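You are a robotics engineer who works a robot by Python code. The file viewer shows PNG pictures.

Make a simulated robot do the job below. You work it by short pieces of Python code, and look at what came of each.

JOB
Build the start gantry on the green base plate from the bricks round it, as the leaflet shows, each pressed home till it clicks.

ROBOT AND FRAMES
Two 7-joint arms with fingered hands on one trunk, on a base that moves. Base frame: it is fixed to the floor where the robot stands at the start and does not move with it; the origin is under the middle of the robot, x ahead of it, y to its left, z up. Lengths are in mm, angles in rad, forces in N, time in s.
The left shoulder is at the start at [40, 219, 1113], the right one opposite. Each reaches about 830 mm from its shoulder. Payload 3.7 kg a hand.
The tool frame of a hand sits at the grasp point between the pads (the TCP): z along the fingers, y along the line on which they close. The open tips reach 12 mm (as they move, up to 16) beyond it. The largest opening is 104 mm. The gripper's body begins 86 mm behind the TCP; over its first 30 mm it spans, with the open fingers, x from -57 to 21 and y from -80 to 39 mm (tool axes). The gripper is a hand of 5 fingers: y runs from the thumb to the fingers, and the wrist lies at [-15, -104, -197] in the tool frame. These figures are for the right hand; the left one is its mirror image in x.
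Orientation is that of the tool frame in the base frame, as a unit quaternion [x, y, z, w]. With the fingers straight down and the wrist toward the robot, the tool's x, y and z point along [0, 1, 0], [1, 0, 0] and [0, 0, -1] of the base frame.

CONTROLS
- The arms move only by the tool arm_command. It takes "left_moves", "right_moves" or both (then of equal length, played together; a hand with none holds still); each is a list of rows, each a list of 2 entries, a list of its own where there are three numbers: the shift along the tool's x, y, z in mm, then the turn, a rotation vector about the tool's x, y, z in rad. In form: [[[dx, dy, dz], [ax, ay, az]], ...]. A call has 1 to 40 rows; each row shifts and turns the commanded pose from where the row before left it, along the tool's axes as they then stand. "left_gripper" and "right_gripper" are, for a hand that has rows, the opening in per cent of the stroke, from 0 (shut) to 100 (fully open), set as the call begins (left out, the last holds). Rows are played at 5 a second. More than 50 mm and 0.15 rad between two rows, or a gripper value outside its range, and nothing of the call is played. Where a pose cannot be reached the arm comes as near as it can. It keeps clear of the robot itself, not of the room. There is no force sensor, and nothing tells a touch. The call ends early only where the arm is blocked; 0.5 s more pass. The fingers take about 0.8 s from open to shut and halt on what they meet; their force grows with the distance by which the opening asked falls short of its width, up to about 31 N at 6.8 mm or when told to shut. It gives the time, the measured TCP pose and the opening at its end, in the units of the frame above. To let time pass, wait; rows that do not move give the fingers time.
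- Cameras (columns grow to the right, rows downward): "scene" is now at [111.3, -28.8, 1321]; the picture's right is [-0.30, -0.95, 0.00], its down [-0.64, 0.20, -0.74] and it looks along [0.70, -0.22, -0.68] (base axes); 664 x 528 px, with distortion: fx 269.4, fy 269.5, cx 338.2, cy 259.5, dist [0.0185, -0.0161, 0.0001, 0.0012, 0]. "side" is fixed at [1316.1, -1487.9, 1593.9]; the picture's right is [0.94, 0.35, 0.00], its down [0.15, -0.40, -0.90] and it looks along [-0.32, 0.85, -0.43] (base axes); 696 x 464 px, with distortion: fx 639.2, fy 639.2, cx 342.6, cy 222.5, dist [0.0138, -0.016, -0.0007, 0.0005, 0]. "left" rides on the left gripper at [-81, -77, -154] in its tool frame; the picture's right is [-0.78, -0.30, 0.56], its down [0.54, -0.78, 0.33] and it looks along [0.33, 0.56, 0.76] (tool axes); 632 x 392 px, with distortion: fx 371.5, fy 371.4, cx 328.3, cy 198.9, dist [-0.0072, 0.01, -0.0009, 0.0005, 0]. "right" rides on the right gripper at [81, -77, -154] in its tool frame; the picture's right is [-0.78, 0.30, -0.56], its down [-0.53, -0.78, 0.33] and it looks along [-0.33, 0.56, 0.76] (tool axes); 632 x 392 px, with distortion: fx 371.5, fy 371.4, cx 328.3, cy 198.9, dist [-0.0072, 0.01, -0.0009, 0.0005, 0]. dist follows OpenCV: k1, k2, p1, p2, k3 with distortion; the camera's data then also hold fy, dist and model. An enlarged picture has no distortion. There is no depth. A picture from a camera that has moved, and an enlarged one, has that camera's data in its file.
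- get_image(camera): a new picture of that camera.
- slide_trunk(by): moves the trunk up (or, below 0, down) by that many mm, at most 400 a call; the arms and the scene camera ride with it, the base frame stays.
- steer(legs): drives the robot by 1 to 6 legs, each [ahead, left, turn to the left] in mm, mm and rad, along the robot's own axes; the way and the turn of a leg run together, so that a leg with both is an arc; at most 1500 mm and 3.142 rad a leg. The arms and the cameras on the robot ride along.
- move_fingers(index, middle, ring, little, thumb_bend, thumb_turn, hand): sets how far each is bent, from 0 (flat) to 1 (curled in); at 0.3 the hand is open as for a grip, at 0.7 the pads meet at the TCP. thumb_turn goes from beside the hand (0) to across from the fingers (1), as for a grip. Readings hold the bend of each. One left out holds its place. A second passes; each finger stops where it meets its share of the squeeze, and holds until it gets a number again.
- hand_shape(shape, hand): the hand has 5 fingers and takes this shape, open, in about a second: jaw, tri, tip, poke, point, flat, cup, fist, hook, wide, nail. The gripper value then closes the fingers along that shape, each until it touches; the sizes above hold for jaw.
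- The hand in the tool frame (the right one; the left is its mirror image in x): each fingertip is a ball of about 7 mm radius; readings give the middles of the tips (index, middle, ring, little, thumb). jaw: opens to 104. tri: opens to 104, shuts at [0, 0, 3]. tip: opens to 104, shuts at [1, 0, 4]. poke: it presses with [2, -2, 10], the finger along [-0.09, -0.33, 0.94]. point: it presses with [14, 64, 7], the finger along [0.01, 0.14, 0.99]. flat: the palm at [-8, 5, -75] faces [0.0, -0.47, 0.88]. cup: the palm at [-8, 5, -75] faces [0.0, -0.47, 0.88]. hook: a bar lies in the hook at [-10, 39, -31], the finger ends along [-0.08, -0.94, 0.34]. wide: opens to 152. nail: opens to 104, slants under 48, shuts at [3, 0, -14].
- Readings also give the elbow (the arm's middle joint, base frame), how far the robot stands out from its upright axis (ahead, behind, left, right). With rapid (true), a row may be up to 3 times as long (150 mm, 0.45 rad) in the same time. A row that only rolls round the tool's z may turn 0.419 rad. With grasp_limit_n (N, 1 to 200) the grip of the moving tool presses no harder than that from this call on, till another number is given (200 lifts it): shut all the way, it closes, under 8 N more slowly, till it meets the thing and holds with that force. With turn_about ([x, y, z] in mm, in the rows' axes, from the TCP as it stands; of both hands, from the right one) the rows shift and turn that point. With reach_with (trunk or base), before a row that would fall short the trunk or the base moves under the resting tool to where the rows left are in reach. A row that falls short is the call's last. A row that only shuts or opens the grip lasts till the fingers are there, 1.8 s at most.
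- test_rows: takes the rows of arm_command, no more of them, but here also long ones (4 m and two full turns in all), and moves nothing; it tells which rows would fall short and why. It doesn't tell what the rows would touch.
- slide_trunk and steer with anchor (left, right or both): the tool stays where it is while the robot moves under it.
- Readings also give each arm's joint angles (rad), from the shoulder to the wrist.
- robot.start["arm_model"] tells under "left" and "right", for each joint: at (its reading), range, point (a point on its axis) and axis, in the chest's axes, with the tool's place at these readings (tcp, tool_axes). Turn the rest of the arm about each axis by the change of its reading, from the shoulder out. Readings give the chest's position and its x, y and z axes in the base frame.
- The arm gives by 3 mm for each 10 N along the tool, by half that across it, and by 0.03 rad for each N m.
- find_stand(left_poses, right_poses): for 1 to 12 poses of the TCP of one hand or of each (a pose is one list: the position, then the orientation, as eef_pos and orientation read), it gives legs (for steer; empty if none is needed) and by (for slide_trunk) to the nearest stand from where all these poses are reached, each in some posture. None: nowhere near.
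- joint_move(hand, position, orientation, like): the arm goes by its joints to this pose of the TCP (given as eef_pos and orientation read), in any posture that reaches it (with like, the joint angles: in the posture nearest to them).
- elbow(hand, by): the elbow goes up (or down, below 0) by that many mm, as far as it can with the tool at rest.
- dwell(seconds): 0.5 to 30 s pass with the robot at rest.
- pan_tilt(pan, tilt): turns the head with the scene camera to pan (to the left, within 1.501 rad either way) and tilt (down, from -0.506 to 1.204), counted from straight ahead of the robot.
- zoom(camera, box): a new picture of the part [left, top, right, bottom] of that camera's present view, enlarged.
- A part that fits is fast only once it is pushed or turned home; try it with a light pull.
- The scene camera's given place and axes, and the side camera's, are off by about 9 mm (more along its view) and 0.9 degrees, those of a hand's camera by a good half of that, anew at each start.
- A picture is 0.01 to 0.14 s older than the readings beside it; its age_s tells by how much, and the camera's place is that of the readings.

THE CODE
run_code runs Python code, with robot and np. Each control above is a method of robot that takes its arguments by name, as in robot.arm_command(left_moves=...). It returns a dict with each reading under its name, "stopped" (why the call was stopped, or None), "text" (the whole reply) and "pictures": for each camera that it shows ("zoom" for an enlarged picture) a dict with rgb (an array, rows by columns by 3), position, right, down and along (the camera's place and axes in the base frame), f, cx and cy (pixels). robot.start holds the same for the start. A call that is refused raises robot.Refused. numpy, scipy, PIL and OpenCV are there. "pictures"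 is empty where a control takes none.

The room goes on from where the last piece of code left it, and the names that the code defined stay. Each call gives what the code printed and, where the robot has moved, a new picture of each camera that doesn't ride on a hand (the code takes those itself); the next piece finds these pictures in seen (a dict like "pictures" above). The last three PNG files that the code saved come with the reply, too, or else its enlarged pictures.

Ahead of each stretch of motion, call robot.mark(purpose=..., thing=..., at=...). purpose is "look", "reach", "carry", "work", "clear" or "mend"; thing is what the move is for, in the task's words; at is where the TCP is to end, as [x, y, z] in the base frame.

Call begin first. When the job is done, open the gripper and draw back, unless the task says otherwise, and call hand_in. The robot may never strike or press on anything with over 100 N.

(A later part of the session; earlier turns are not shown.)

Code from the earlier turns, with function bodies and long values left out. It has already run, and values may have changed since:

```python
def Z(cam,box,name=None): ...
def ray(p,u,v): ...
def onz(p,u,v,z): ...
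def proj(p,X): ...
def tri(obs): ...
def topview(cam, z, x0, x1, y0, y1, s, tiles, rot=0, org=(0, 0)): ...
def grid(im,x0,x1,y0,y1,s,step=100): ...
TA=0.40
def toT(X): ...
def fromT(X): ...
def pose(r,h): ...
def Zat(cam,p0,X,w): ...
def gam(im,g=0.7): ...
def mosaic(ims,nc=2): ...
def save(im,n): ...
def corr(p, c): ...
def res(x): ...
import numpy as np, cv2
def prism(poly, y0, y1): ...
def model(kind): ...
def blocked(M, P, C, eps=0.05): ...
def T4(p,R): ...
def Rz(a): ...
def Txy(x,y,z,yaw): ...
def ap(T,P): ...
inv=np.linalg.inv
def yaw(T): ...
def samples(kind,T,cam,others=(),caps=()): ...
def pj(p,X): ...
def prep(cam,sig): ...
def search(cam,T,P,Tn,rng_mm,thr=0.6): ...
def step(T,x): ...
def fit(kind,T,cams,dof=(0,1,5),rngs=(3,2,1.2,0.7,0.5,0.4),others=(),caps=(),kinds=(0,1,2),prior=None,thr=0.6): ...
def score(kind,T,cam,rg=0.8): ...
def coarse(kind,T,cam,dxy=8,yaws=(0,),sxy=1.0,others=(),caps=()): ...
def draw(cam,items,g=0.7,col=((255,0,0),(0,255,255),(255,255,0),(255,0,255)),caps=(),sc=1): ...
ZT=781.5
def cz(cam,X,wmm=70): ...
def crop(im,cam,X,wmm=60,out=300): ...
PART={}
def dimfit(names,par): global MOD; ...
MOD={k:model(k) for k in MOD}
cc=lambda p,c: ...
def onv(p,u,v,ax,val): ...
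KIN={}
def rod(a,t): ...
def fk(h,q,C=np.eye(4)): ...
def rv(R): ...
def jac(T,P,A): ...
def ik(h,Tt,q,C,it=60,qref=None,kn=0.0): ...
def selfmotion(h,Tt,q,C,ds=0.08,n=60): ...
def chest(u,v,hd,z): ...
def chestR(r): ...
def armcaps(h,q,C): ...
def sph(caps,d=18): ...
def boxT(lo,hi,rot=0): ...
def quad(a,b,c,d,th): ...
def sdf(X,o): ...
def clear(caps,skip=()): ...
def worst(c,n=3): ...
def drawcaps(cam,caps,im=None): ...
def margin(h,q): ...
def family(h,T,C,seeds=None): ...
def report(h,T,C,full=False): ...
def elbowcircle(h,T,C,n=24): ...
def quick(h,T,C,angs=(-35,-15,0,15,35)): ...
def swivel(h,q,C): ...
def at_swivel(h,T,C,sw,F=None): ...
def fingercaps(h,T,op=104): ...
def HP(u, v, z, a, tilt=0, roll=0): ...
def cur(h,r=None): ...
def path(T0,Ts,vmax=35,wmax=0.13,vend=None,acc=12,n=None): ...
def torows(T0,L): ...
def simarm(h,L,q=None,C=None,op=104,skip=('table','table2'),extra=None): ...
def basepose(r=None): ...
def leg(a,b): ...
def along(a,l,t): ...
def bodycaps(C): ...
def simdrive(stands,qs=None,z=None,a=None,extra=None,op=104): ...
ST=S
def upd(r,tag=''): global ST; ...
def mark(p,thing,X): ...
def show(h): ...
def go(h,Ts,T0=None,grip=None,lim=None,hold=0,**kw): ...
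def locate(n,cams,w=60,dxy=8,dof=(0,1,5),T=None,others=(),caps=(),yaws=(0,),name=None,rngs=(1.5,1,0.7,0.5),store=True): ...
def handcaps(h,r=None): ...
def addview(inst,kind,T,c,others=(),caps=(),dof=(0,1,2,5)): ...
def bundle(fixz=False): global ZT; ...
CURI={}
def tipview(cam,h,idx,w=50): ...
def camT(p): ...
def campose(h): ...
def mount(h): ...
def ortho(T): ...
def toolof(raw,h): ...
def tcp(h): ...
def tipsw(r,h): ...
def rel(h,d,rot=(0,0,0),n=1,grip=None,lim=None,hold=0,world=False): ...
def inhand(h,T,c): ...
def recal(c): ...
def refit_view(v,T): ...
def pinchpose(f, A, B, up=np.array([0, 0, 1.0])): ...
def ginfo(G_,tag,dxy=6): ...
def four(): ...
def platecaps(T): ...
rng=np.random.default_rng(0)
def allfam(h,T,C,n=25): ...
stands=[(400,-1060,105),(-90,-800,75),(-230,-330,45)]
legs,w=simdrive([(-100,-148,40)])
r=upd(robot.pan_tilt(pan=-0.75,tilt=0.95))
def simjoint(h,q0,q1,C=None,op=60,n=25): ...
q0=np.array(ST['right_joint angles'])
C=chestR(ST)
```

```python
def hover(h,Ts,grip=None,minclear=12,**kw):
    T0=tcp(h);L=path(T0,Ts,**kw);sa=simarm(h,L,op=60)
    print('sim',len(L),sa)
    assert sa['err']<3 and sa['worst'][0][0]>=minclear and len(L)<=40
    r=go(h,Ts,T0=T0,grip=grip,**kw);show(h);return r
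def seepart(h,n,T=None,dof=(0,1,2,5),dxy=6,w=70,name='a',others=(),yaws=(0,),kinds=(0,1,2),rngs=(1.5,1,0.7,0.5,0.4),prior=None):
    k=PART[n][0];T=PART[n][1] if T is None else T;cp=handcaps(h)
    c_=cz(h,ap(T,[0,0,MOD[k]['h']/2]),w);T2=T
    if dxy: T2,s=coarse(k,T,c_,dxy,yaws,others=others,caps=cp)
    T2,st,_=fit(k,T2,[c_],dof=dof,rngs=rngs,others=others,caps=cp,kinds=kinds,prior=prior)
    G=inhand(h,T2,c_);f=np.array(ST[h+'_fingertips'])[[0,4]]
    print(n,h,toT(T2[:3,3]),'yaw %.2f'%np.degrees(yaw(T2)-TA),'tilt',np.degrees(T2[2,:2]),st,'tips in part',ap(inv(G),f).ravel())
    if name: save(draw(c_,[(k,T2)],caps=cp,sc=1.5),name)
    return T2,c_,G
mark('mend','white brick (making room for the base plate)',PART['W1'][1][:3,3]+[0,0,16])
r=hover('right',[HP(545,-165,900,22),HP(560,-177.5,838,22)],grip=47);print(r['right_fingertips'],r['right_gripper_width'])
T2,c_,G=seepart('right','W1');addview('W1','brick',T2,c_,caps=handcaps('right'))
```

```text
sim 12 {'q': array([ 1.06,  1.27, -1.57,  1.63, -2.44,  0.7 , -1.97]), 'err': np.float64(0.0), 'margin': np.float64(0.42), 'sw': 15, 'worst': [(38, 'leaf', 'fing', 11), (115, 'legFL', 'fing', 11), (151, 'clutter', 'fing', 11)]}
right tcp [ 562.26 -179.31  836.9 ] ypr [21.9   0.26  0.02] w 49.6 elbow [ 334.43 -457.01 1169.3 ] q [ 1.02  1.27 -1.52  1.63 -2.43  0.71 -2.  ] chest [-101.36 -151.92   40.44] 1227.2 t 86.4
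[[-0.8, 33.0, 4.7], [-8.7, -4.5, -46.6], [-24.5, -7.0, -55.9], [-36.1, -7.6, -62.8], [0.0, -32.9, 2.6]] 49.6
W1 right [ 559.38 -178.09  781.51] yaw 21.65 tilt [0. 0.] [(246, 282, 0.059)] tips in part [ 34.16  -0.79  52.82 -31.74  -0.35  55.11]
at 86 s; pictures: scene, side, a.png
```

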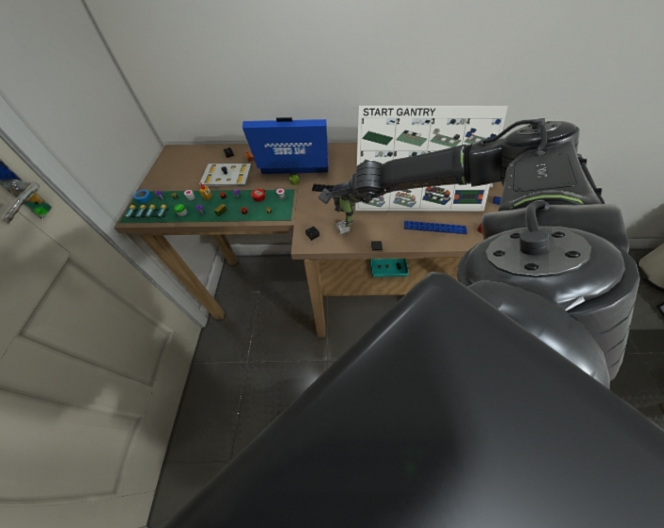

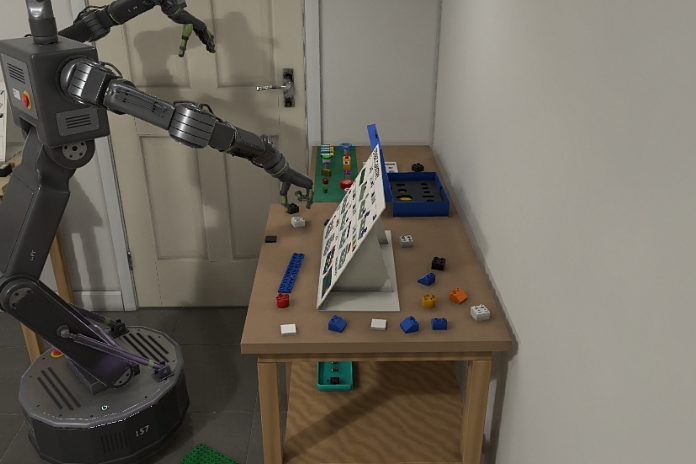

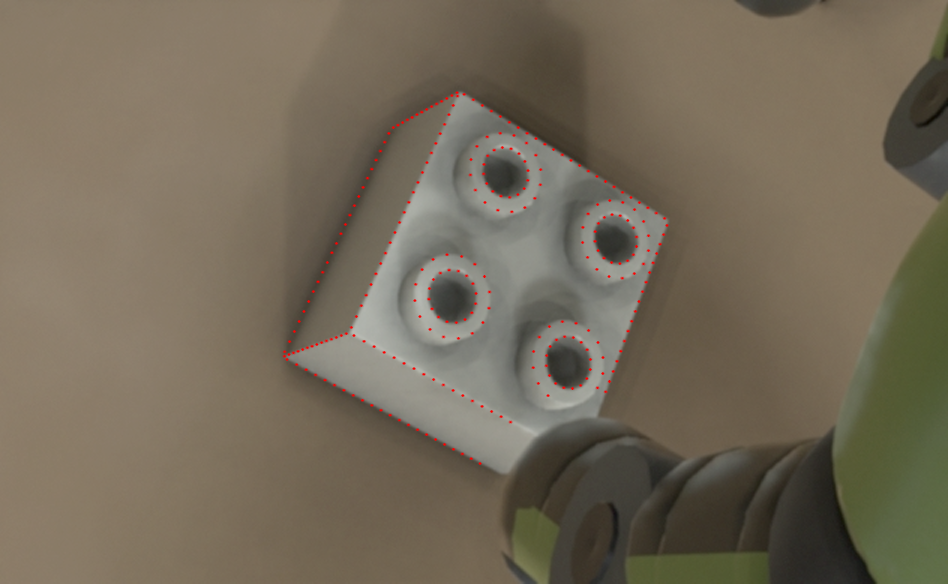

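```python
def grasp_pose(Tp,h,f,hi,ht,off=(0,0),Tt=None):
    # pinch along the part's axis that is nearest to the tool's y
    y=(tcp(h) if Tt is None else Tt)[:3,1];Rp=Rz(yaw(Tp));c=[Rp[:,0],Rp[:,1],-Rp[:,0],-Rp[:,1]];d=c[int(np.argmax([x@y for x in c]))];e=np.cross(d,[0,0,-1.])
    half=np.linalg.norm(f[0]-f[1])/2;P=Tp[:3,3]+d*off[1]+e*off[0]
    return pinchpose(f,P+d*half+[0,0,hi],P-d*half+[0,0,ht])
Tw,c_,G=seepart('right','W1',dof=(0,1,5),name=None)
f=np.array(ST['right_fingertips'])[[0,4]];Tg=grasp_pose(Tw,'right',f,11.5,12.5,off=(0,0.7))
r=go('right',[Tg],T0=tcp('right'),vmax=14,acc=7)
r=rel('right',[0,0,0],grip=0,lim=12);print(r['right_fingertips'],r['right_gripper_width'])
T2,c_,G=seepart('right','W1',dof=range(6),w=60)
```

```text
W1 right [ 560.07 -178.37  780.09] yaw 21.69 tilt [0. 0.] [(210, 282, 0.087)] tips in part [ 33.62  -0.3   54.24 -32.27   0.2   56.53]
[[-0.4, 18.9, 4.6], [-8.7, -3.7, -53.0], [-25.6, -6.9, -61.8], [-36.2, -8.0, -66.6], [-0.2, -21.8, 2.7]] 28.1
W1 right [ 558.25 -179.    779.69] yaw 22.34 tilt [ 0.14 -0.64] [(209, 248, 0.07)] tips in part [ 18.61  -0.86   9.62 -22.11  -0.56  10.97]
at 90 s; pictures: scene, side, a.png
```

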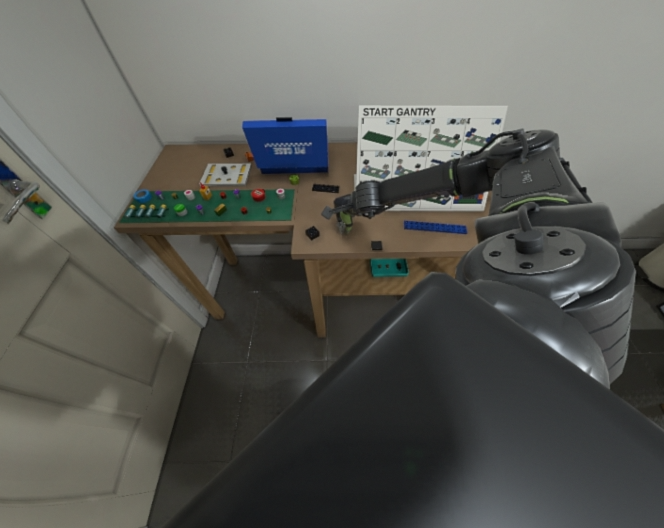

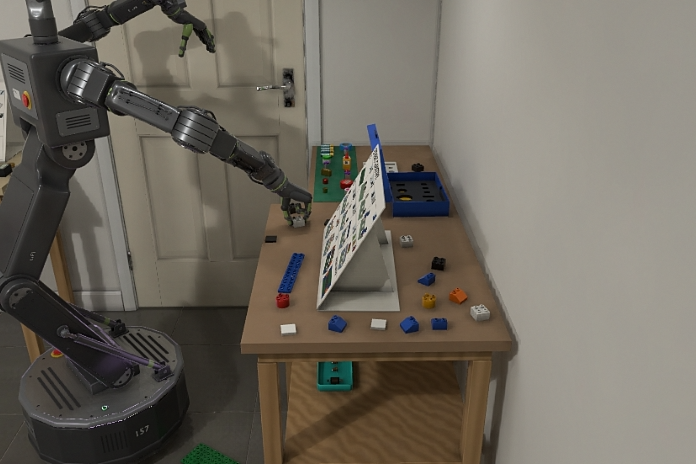

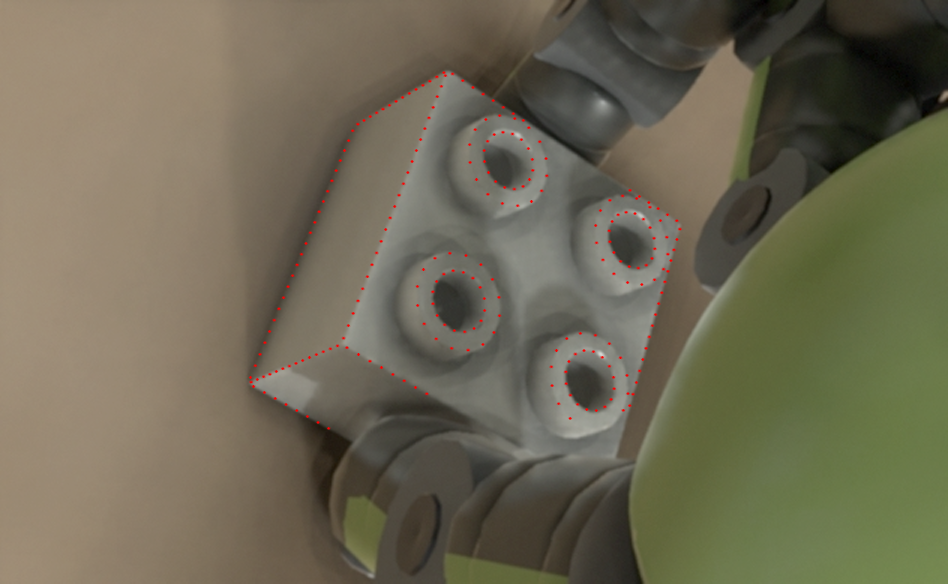

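```python
def up(T,dz): T=T.copy();T[2,3]+=dz;return T
def TP(u,v,a,z=None): x,y=fromT([u,v]);return Txy(x,y,ZT if z is None else z,np.radians(a)+TA)
Tn=tcp('right');D=TP(678,-72,22)@inv(TP(*toT(T2[:2,3]),np.degrees(yaw(T2)-TA)));Te=D@Tn
mark('mend','white brick (making room for the base plate)',Te[:3,3])
Tm=up(Tn,26);Tm[:2,3]=(Tn[:2,3]+Te[:2,3])/2
Ta=up(Tn,17);Ta[:2,3]+=0.1*(Te[:2,3]-Tn[:2,3]);Tb=up(Te,15);Tb[:2,3]-=0.08*(Te[:2,3]-Tn[:2,3])
r=hover('right',[Ta,Tm,Tb,up(Te,-0.3)],vmax=25,acc=8,vend=2)
T3,c_,G3=seepart('right','W1',T=tcp('right')@G,dof=range(6),w=60,name=None,dxy=2);print((inv(G)@G3)[:3,3])
r=rel('right',[0,0,0],grip=44)
PART['W1'][1]=TP(*toT(T3[:2,3]),np.degrees(yaw(T3)-TA));CURI['W1']='W1b'
mark('mend','black tile (knocked to the table edge)',PART['BTA'][1][:3,3]+[0,0,10])
Tn=tcp('right')
r=hover('right',[up(Tn,40),HP(570,-190,850,10),HP(487,-275,822,-1.3)]);print(r['right_fingertips'],r['right_gripper_width'])
T2,c_,G=seepart('right','BTA')
T2,c_,G=seepart('right','BTA',dof=(0,1,5));addview('BTA2','tile',T2,c_,caps=handcaps('right'))
```

```text
sim 11 {'q': array([ 1.13,  0.67, -1.57,  0.64, -1.94,  0.52, -2.57]), 'err': np.float64(0.0), 'margin': np.float64(0.31), 'sw': 9, 'worst': [(25, 'leaf', 'fing', 0), (43, 'clutter', 'fing', 10), (56, 'lid', 'fing', 9)]}
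right tcp [678.88 -73.47 794.2 ] ypr [21.8  -1.22 -0.24] w 28.1 elbow [ 368.34 -283.85 1115.6 ] q [ 1.12  0.69 -1.55  0.69 -1.99  0.52 -2.53] chest [-100.86 -149.2    40.44] 1227.4 t 93.0
W1 right [679.   -72.98 781.03] yaw 22.16 tilt [ 0.64 -0.49] [(206, 245, 0.054)] tips in part [ 18.76  -1.02   9.39 -21.95  -0.64  10.86]
[-0.13  0.19  0.18]
sim 12 {'q': array([ 0.95,  1.48, -1.67,  1.95, -2.75,  0.94, -1.32]), 'err': np.float64(0.1), 'margin': np.float64(0.11), 'sw': 25, 'worst': [(27, 'leaf', 'fing', 6), (44, 'clutter', 'fing', 0), (47, 'lid', 'fing', 1)]}
right tcp [ 488.34 -274.54  821.3 ] ypr [-1.    0.29  0.22] w 46.1 elbow [ 301.25 -510.08 1194.6 ] q [ 0.9   1.48 -1.61  1.95 -2.74  0.93 -1.34] chest [-102.57 -152.71   40.44] 1227.1 t 97.7
[[-0.1, 30.2, 4.5], [-8.5, -5.0, -48.1], [-24.7, -7.6, -54.6], [-37.2, -8.3, -61.6], [-0.3, -31.0, 3.4]] 46.1
BTA right [ 486.76 -276.92  778.81] yaw -1.29 tilt [0. 0.] [(118, 123, 0.026)] tips in part [ 31.21   2.91  38.04 -29.98   2.33  39.42]
BTA right [ 486.27 -276.49  780.09] yaw -1.37 tilt [0. 0.] [(105, 122, 0.055)] tips in part [ 31.71   2.53  36.76 -29.48   1.86  38.14]
at 98 s; pictures: scene, side, a.png
```

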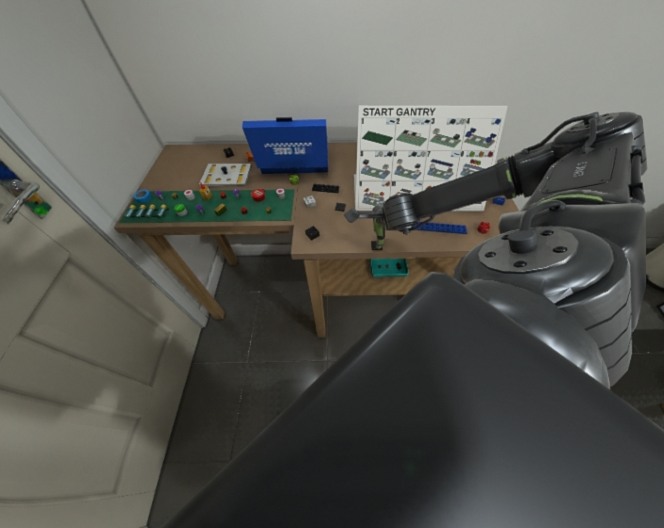

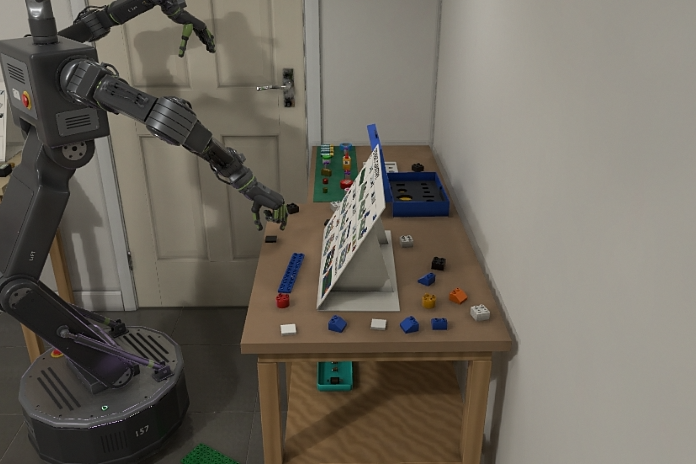

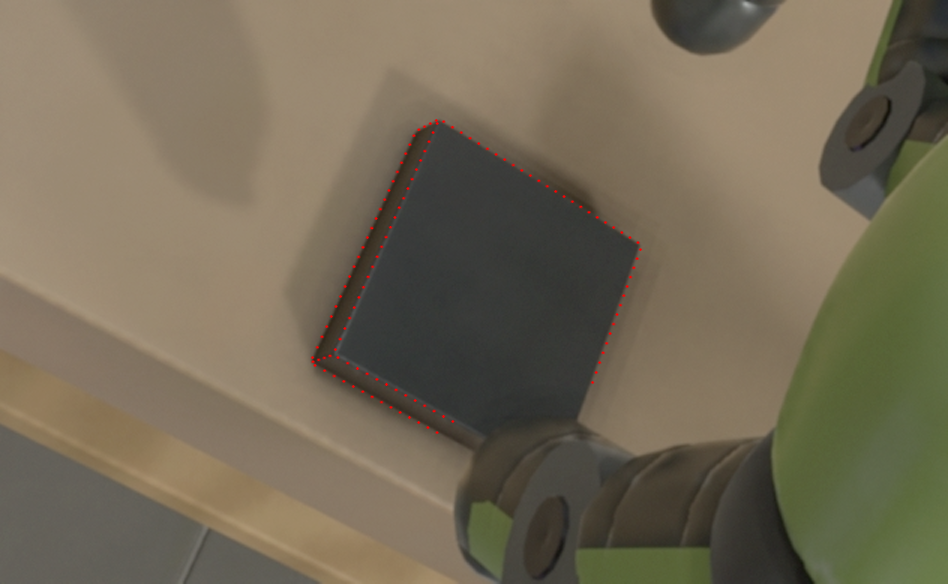

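```python
Tt_=T2.copy();f=np.array([[-0.1,27.3,4.6],[-0.3,-28,3.3]])
Tg=grasp_pose(Tt_,'right',f,5.6,6.6,off=(0,1.5))
r=go('right',[Tg],T0=tcp('right'),vmax=12,acc=6,grip=38,vend=2);print(r['right_fingertips'],r['right_gripper_width'])
T3,c_,G=seepart('right','BTA',dof=(0,1,2,5),w=60,name=None,dxy=3)
r=rel('right',[0,0,0],grip=0,lim=5,hold=2);print(r['right_fingertips'],r['right_gripper_width'])
T4_,c_,G=seepart('right','BTA',T=T3,dof=(0,1,2,5),w=60,dxy=4)
a=cz('side',T4_[:3,3]+[0,0,15],45);save(gam(a['rgb'],0.55),'b')
```

```text
[[0.7, 25.7, 3.5], [-9.2, -4.7, -47.6], [-24.7, -7.6, -54.6], [-35.8, -8.0, -61.6], [-0.1, -27.8, 2.8]] 36.6
BTA right [ 486.3  -275.74  777.85] yaw -1.39 tilt [0. 0.] [(102, 117, 0.019)] tips in part [ 27.35   0.49  10.93 -26.15   0.11  11.17]
[[1.6, 17.6, 4.1], [-8.3, -4.0, -51.1], [-25.1, -6.5, -59.1], [-35.4, -8.0, -65.5], [0.6, -21.3, 3.3]] 23.5
BTA right [ 488.8  -277.59  779.31] yaw -1.32 tilt [0. 0.] [(80, 85, 0.012)] tips in part [ 17.95   1.33  10.85 -20.96   0.69  11.31]
at 100 s; pictures: scene, side, a.png, b.png
```

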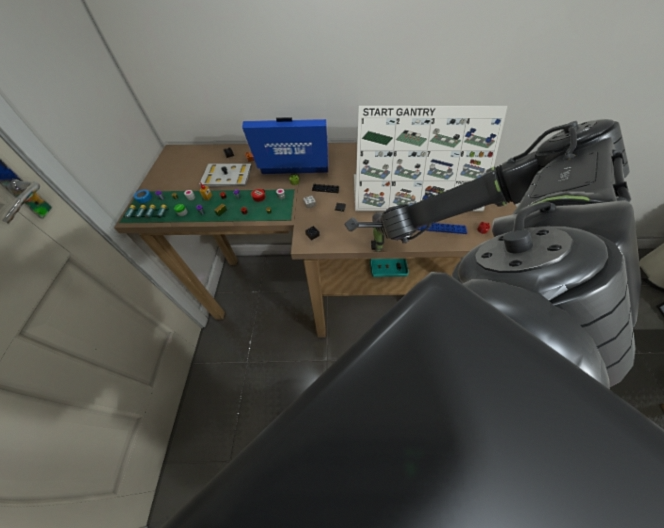

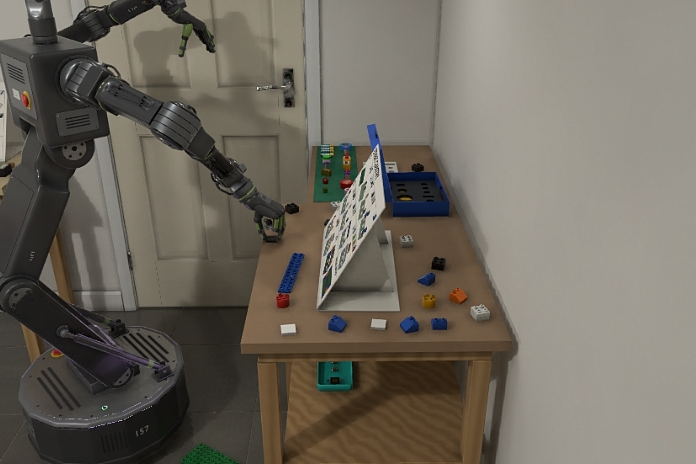

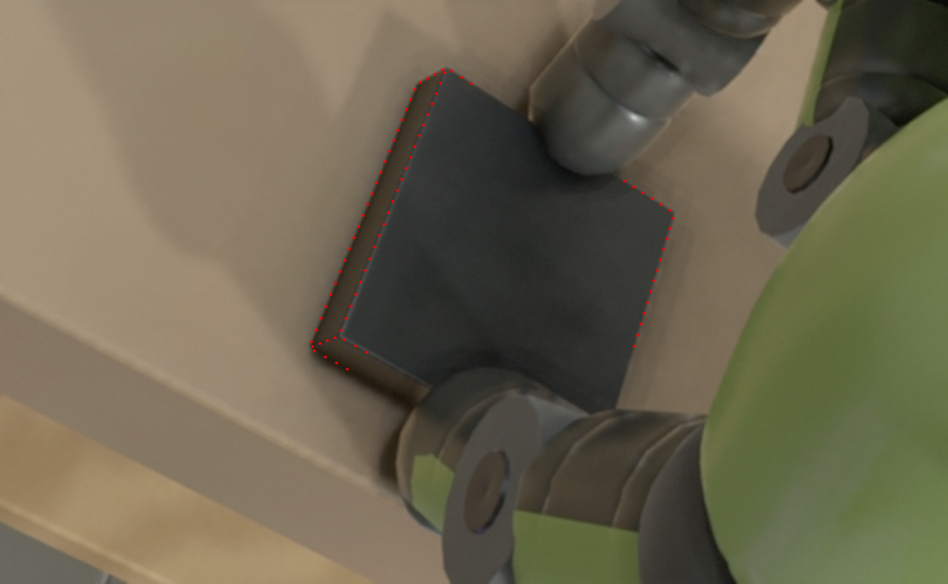

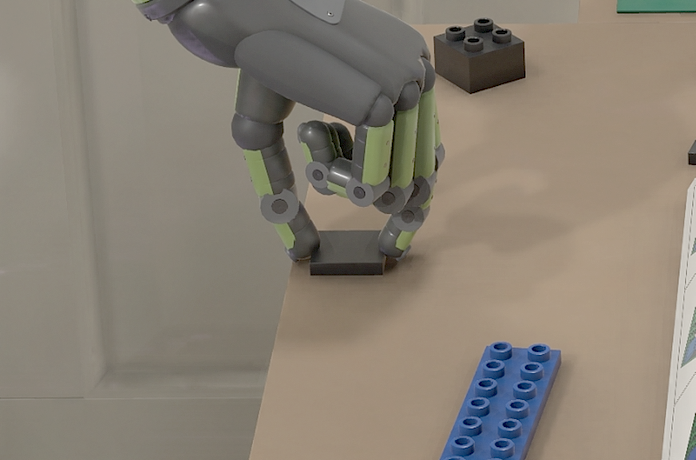

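```python
r=rel('right',[0,0,-8],n=2);print(r['right_fingertips'],r['right_gripper_width'])
T5,c_,G5_=seepart('right','BTA',T=T4_,dof=(0,1,2,5),w=60,dxy=8,rngs=(3,2,1.5,1,.6))
a=cz('side',T4_[:3,3]+[0,0,15],45);save(gam(a['rgb'],0.55),'b')
```

```text
[[0.8, 12.6, 2.4], [-8.1, -1.8, -57.3], [-24.9, -6.7, -64.1], [-35.8, -5.8, -68.5], [-0.1, -17.5, 2.4]] 20.3
BTA right [ 485.28 -276.7   782.99] yaw -2.34 tilt [0. 0.] [(55, 88, 0.102)] tips in part [ 15.25   0.33  13.77 -14.84  -0.84  13.59]
at 101 s; pictures: scene, side, a.png, b.png
```

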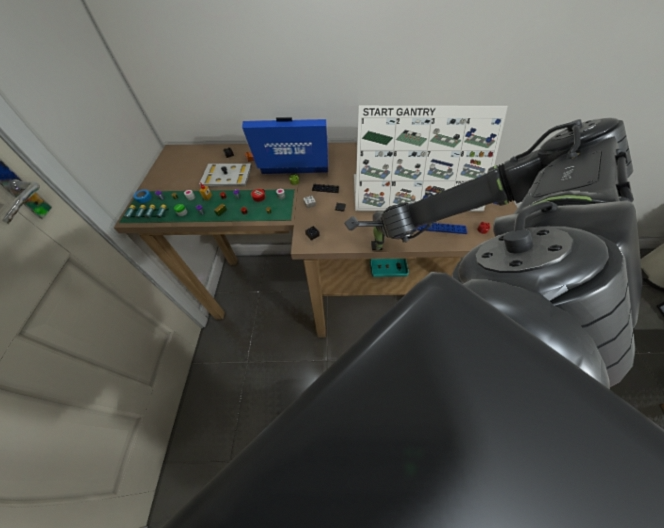

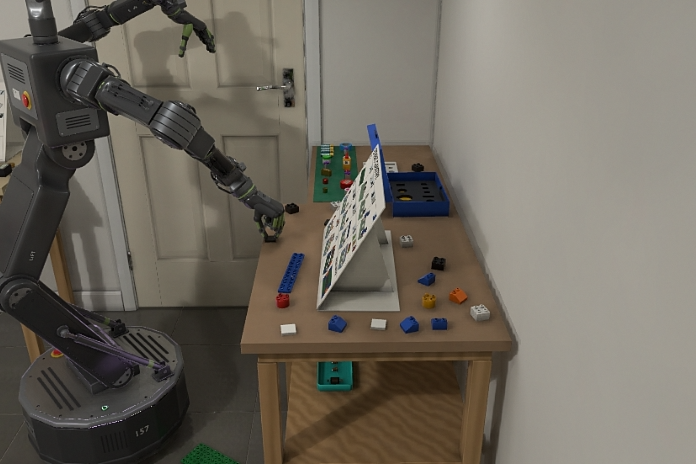

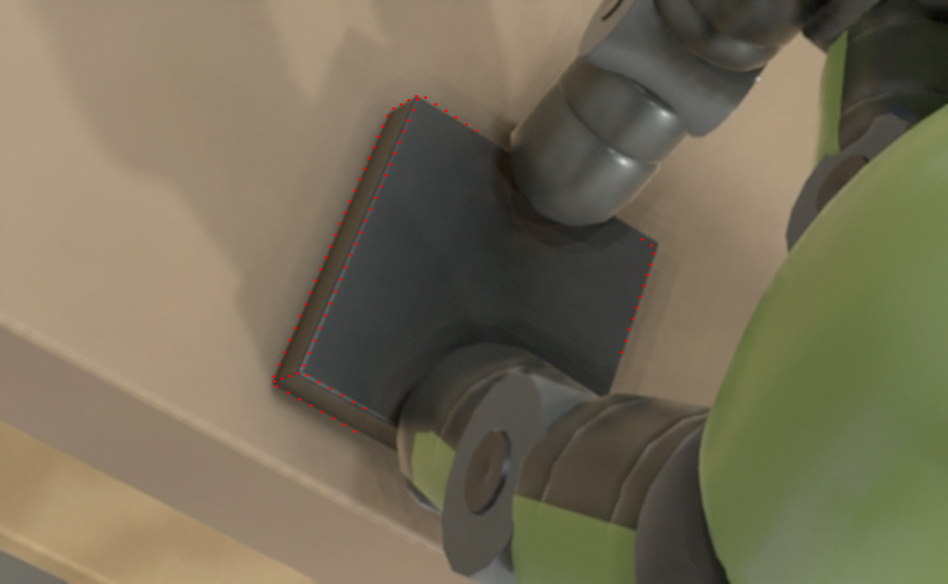

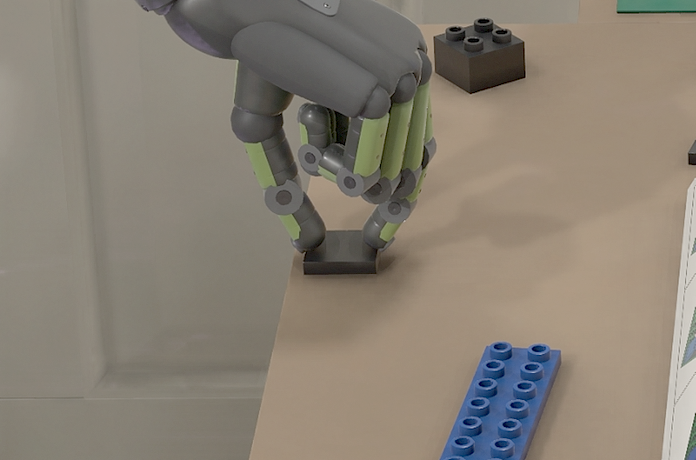

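```python
r=rel('right',[0,0,-10],n=2,grip=45)
r=upd(robot.hand_shape(shape='nail',hand='right'))
r=rel('right',[0,0,0],grip=39,hold=1);print(r['right_fingertips'],r['right_gripper_width'])
T2,c_,G=seepart('right','BTA',dof=(0,1,2,5),w=60,dxy=6,name=None)
T2,c_,G=seepart('right','BTA',T=TP(*toT(T2[:2,3]),np.degrees(yaw(T2)-TA)),dof=(0,1,5),w=60,dxy=3,name=None)
f=np.array(ST['right_fingertips'])[[0,4]]
Tg=grasp_pose(T2,'right',f,5.5,6.8,off=(0,1.5));print(toT(Tg[:3,3]))
r=go('right',[Tg],T0=tcp('right'),vmax=10,acc=5,vend=2);print(r['right_fingertips'],r['right_gripper_width'])
T3,c_,G=seepart('right','BTA',T=T2,dof=(0,1,2,5),w=70,dxy=3)
a=cz('side',T3[:3,3]+[0,0,15],45);save(gam(a['rgb'],0.55),'b')
```

```text
[[0.6, 27.4, -13.5], [-9.0, -4.4, -47.3], [-26.0, -6.6, -55.5], [-36.3, -8.6, -62.5], [0.9, -29.1, -15.8]] 42.0
BTA right [ 486.15 -278.1   779.01] yaw -2.40 tilt [0. 0.] [(115, 126, 0.018)] tips in part [ 28.42   2.9   42.46 -28.09   2.56  44.48]
BTA right [ 485.74 -277.68  780.09] yaw -2.39 tilt [0. 0.] [(122, 126, 0.038)] tips in part [ 28.85   2.5   41.39 -27.66   2.16  43.4 ]
[ 488.32 -278.53  771.6 ]
[[0.6, 27.4, -13.5], [-8.3, -3.6, -47.5], [-26.0, -6.6, -55.5], [-36.3, -8.6, -62.5], [0.9, -29.1, -15.8]] 42.0
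BTA right [ 486.44 -279.54  779.07] yaw -2.55 tilt [0. 0.] [(98, 112, 0.033)] tips in part [ 30.28  -0.1    9.08 -26.24  -0.17  10.85]
at 108 s; pictures: scene, side, a.png, b.png
```

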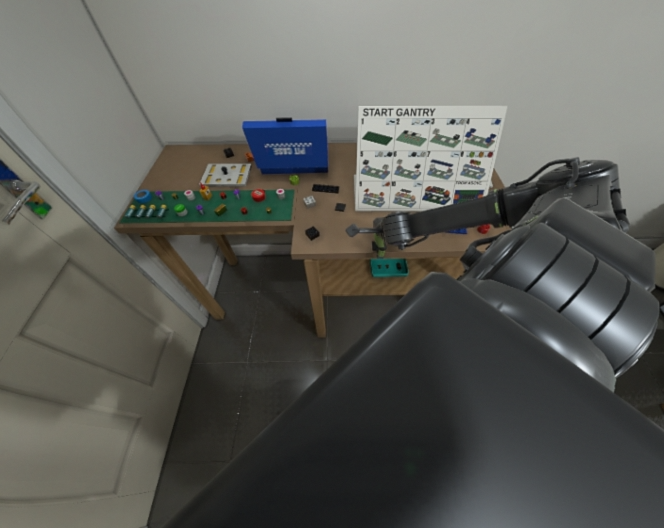

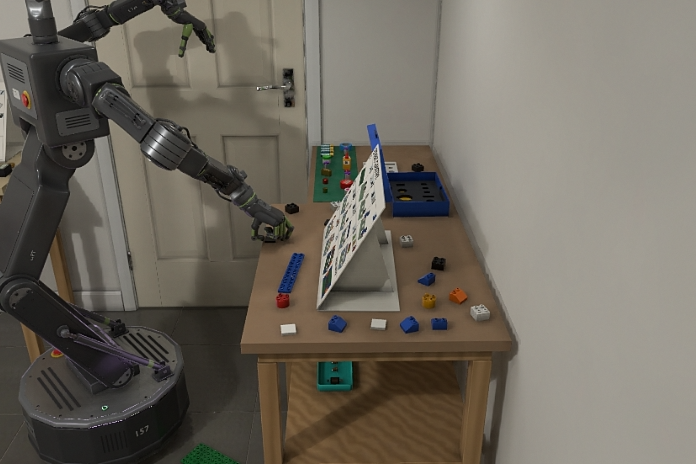

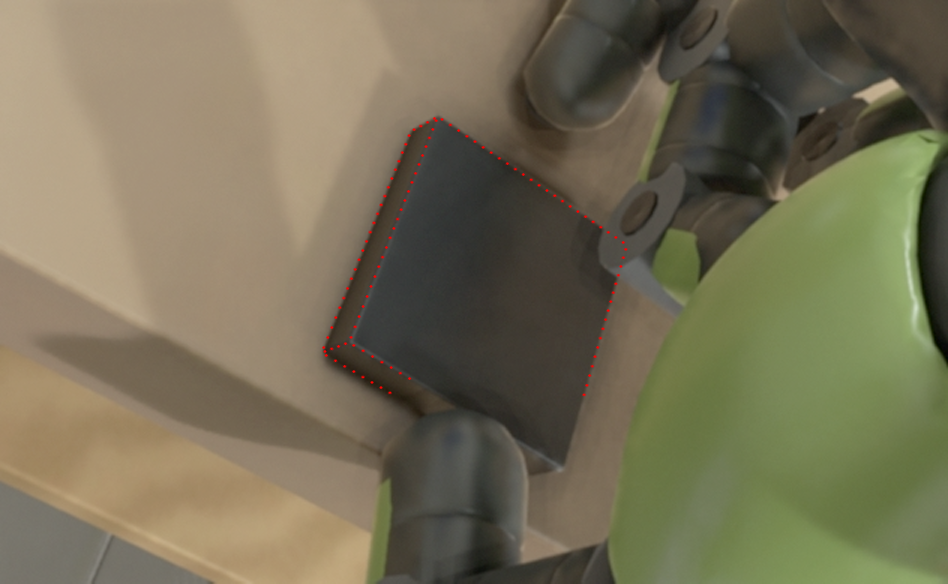

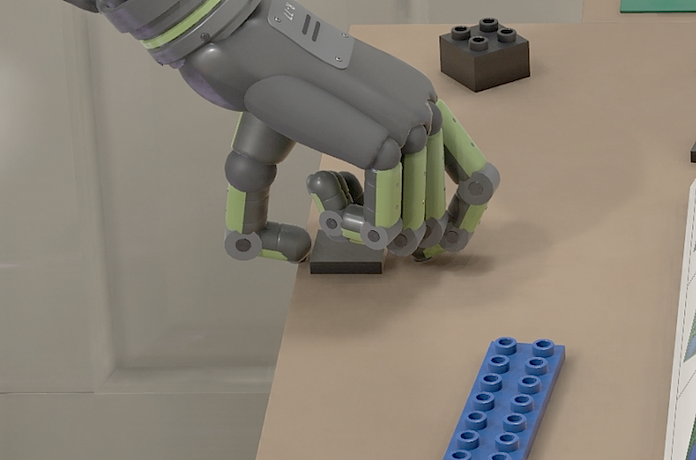

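```python
show('right')
r=rel('right',[0,0,0],grip=0,lim=5,hold=2);print(r['right_fingertips'],r['right_gripper_width'])
T4_,c_,G=seepart('right','BTA',T=T3,dof=range(6),w=70,dxy=4,name=None);i1=draw(c_,[('tile',T4_)])
a=cz('side',T4_[:3,3]+[0,0,15],45);i2=gam(a['rgb'],0.55)
r=rel('right',[0,0,-14],n=2);print(r['right_fingertips'],r['right_gripper_width'])
T5,c_,G5_=seepart('right','BTA',T=tcp('right')@G,dof=range(6),w=70,dxy=4,rngs=(3,2,1.5,1,.6),name=None)
a=cz('side',T4_[:3,3]+[0,0,15],45);save(mosaic([i1,i2,draw(c_,[('tile',T5)]),gam(a['rgb'],0.55)]),'a')
```

```text
right tcp [ 490.19 -279.66  774.5 ] ypr [-2.14 -0.48 -0.09] w 42.0 elbow [ 283.4  -509.15 1138.7 ] q [ 0.1   1.33 -0.81  1.82 -2.86  0.94 -1.4 ] chest [-102.1  -151.61   40.44] 1227.8 t 107.6
[[2.8, 20.8, -13.3], [-7.8, -4.1, -52.7], [-24.0, -7.6, -60.8], [-35.8, -7.8, -67.3], [1.9, -23.1, -14.4]] 26.0
BTA right [ 489.94 -278.97  778.94] yaw -2.81 tilt [0.28 0.1 ] [(79, 93, 0.024)] tips in part [ 20.1    1.45   9.22 -23.8    0.05  10.13]
[[2.8, 20.8, -13.3], [-8.6, -2.4, -56.8], [-25.4, -5.1, -64.1], [-37.1, -5.9, -68.5], [1.4, -21.8, -13.4]] 25.4
BTA right [ 486.33 -275.38  793.21] yaw -4.61 tilt [ -4.35 -10.27] [(84, 100, 0.067)] tips in part [ 22.2   -1.5    8.45 -20.1   -4.28   4.05]
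at 110 s; pictures: scene, side, a.png
```

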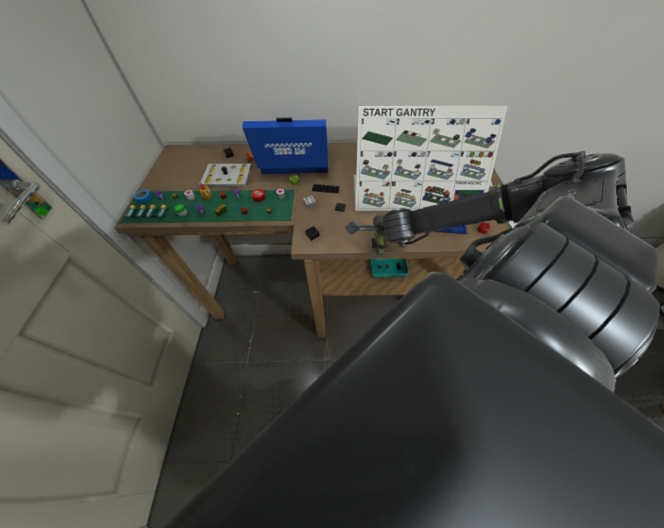

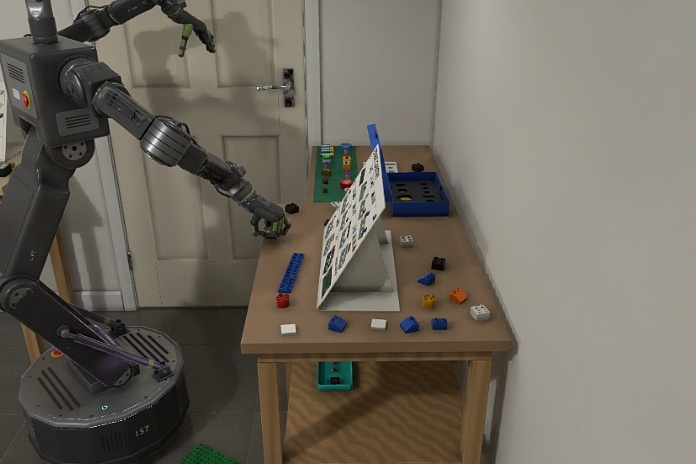

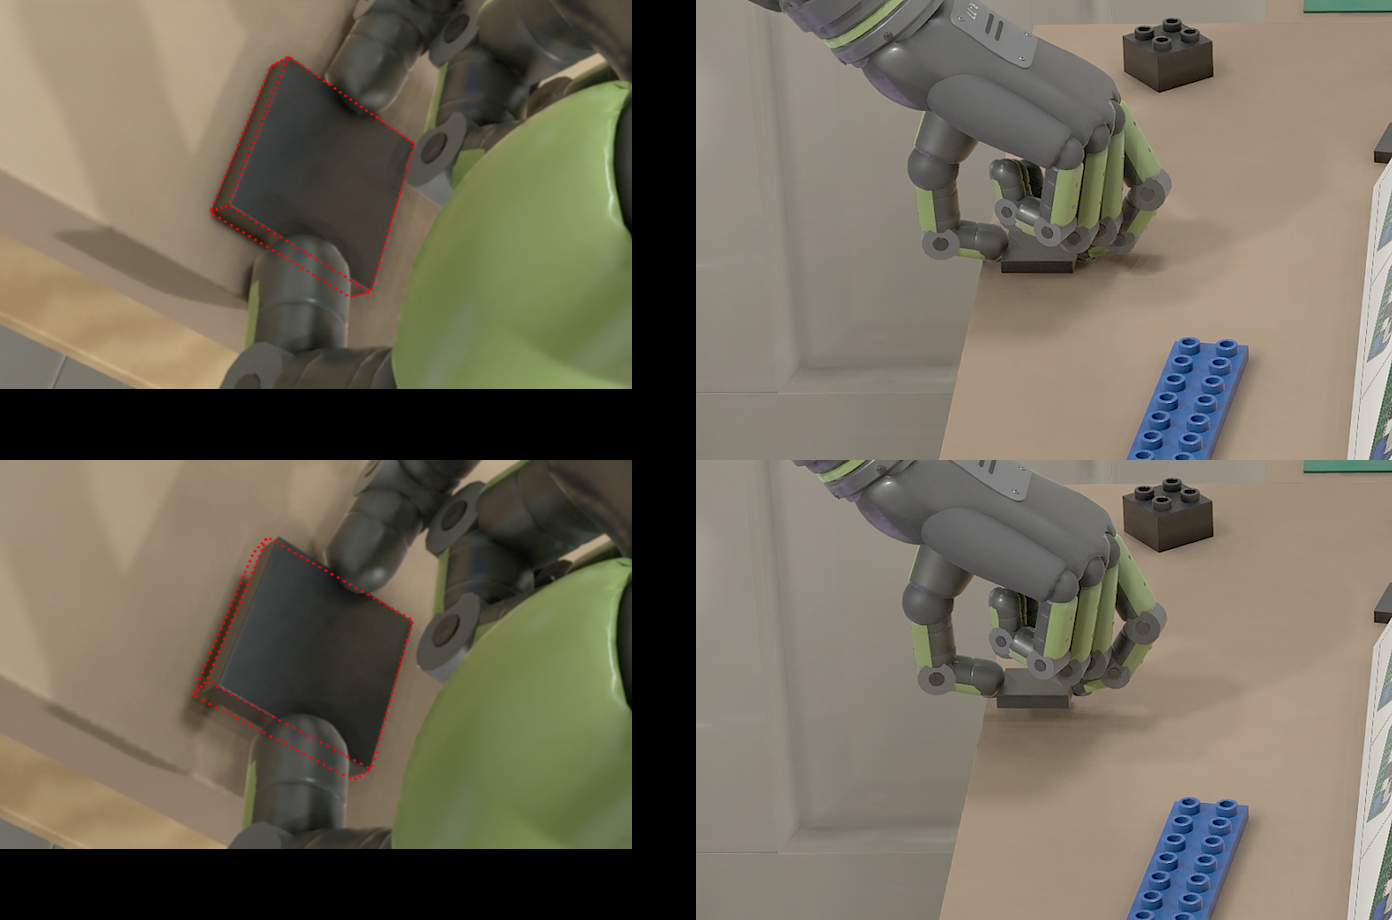

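```python
T5,c_,G5_=seepart('right','BTA',T=tcp('right')@G,dof=range(6),w=60,dxy=2,rngs=(0.8,.6,.4,.3),name='b')
mark('mend','black tile (knocked to the table edge)',fromT([612,-135,775]))
Tn=tcp('right');Te=TP(615,-128,10)@inv(TP(*toT(T5[:2,3]),np.degrees(yaw(T5)-TA)))@Tn
Tm=Tn.copy();Tm[:3,3]=fromT([565,-210,Tn[2,3]+4])
r=hover('right',[Tm,up(Te,-3),up(Te,-12.3)],vmax=18,acc=6,vend=2);print(r['right_fingertips'],r['right_gripper_width'])
T6,c_,G6_=seepart('right','BTA',T=tcp('right')@G5_,dof=range(6),w=60,dxy=2,rngs=(0.8,.6,.4,.3),name='a');print((inv(G5_)@G6_)[:3,3])
```

```text
BTA right [ 488.91 -277.88  789.64] yaw -3.22 tilt [ 0.05 -5.02] [(94, 94, 0.028)] tips in part [ 20.08   0.76  10.53 -22.49  -1.38   9.78]
sim 15 {'q': array([ 0.64,  0.84, -0.87,  1.18, -2.64,  0.85, -2.16]), 'err': np.float64(0.0), 'margin': np.float64(0.03), 'sw': -15, 'worst': [(-6, 'leaf', 'fing', 7), (55, 'legFL', 'fing', 14), (101, 'leg2a', 'fing', 14)]}
Traceback (most recent call last):
  File "code70", line 5, in <module>
    r=hover('right',[Tm,up(Te,-3),up(Te,-12.3)],vmax=18,acc=6,vend=2);print(r['right_fingertips'],r['right_gripper_width'])
  File "code63", line 4, in hover
    assert sa['err']<3 and sa['worst'][0][0]>=minclear and len(L)<=40
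           ^^^^^^^^^^^^^^^^^^^^^^^^^^^^^^^^^^^^^^^^^^^^^^^^^^^^^^^^^^
AssertionError
at 110 s; pictures: b.png
```

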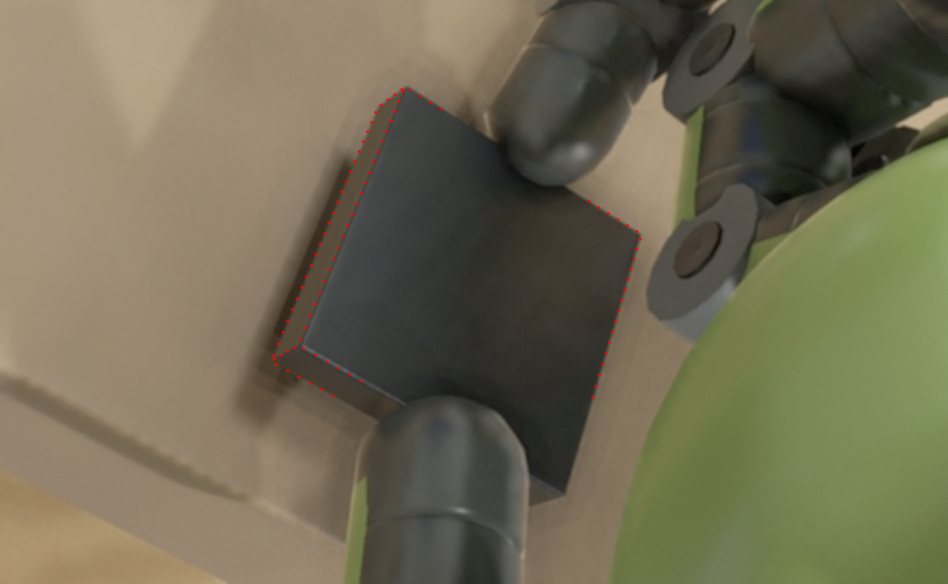

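```python
def fingercaps(h,T,op=104):
    s=1 if h=='right' else -1;t=lambda x,y,z:ap(T,[s*x,y,z]);y=op/2+7;sh=ST[h+'_shape']
    if sh=='nail' and op<70:
        cp=[('fing',t(0,28,-14),t(3,46,-18),9),('fing',t(3,46,-18),t(6,58,-42),10),('fing',t(6,58,-42),t(12,25,-78),11),('fing',t(1,-29,-15),t(-2,-50,-18),9),('fing',t(-2,-50,-18),t(3,-45,-85),12)]
    else:
        cp=[('fing',t(1,y,1),t(8,max(y*.8+5,45),-38),9),('fing',t(8,max(y*.8+5,45),-38),t(12,22,-78),11),('fing',t(0,-y,0),t(5,-45,-85),11)]
    if sh in('tip','nail','tri'): cp+=[('fing',t(-14,36,-22),t(-46,26,-30),11),('fing',t(-46,26,-30),t(-45,20,-82),11),('fing',t(-12,8,-26),t(-42,0,-36),10)]
    if sh not in('tip','nail'): cp+=[('fing',t(-10,y,0),t(-14,66,-38),10)]
    if sh not in('tip','nail','tri'): cp+=[('fing',t(-28,59,-8),t(-30,62,-35),11),('fing',t(-45,57,-25),t(-45,20,-82),11)]
    return cp
Tm[:3,3]=fromT([545,-190,Tn[2,3]+4])
r=hover('right',[Tm,up(Te,-3),up(Te,-12.3)],vmax=18,acc=6,vend=2);print(r['right_fingertips'],r['right_gripper_width'])
T6,c_,G6_=seepart('right','BTA',T=tcp('right')@G5_,dof=range(6),w=60,dxy=2,rngs=(0.8,.6,.4,.3),name='a');print((inv(G5_)@G6_)[:3,3])
```

```text
sim 15 {'q': array([ 0.64,  0.84, -0.87,  1.18, -2.64,  0.85, -2.16]), 'err': np.float64(0.0), 'margin': np.float64(0.02), 'sw': -15, 'worst': [(33, 'leaf', 'fing', 9), (58, 'legFL', 'fing', 14), (106, 'leg2a', 'fing', 14)]}
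right tcp [ 616.7  -129.37  776.2 ] ypr [10.88 -1.33 -0.07] w 25.5 elbow [ 322.71 -374.32 1061.9 ] q [ 0.65  0.85 -0.88  1.19 -2.64  0.85 -2.14] chest [-102.33 -150.1    40.45] 1227.9 t 113.3
[[2.8, 20.8, -13.3], [-8.6, -2.4, -56.8], [-25.4, -5.1, -64.1], [-37.1, -5.9, -68.5], [1.6, -21.7, -15.3]] 25.5
BTA right [ 614.26 -125.83  779.88] yaw 8.85 tilt [-3.48 -7.24] [(71, 103, 0.045)] tips in part [ 20.17  -0.22  12.73 -22.26  -2.91  10.81]
[-0.94  0.81 -0.75]
at 113 s; pictures: scene, side, a.png
```

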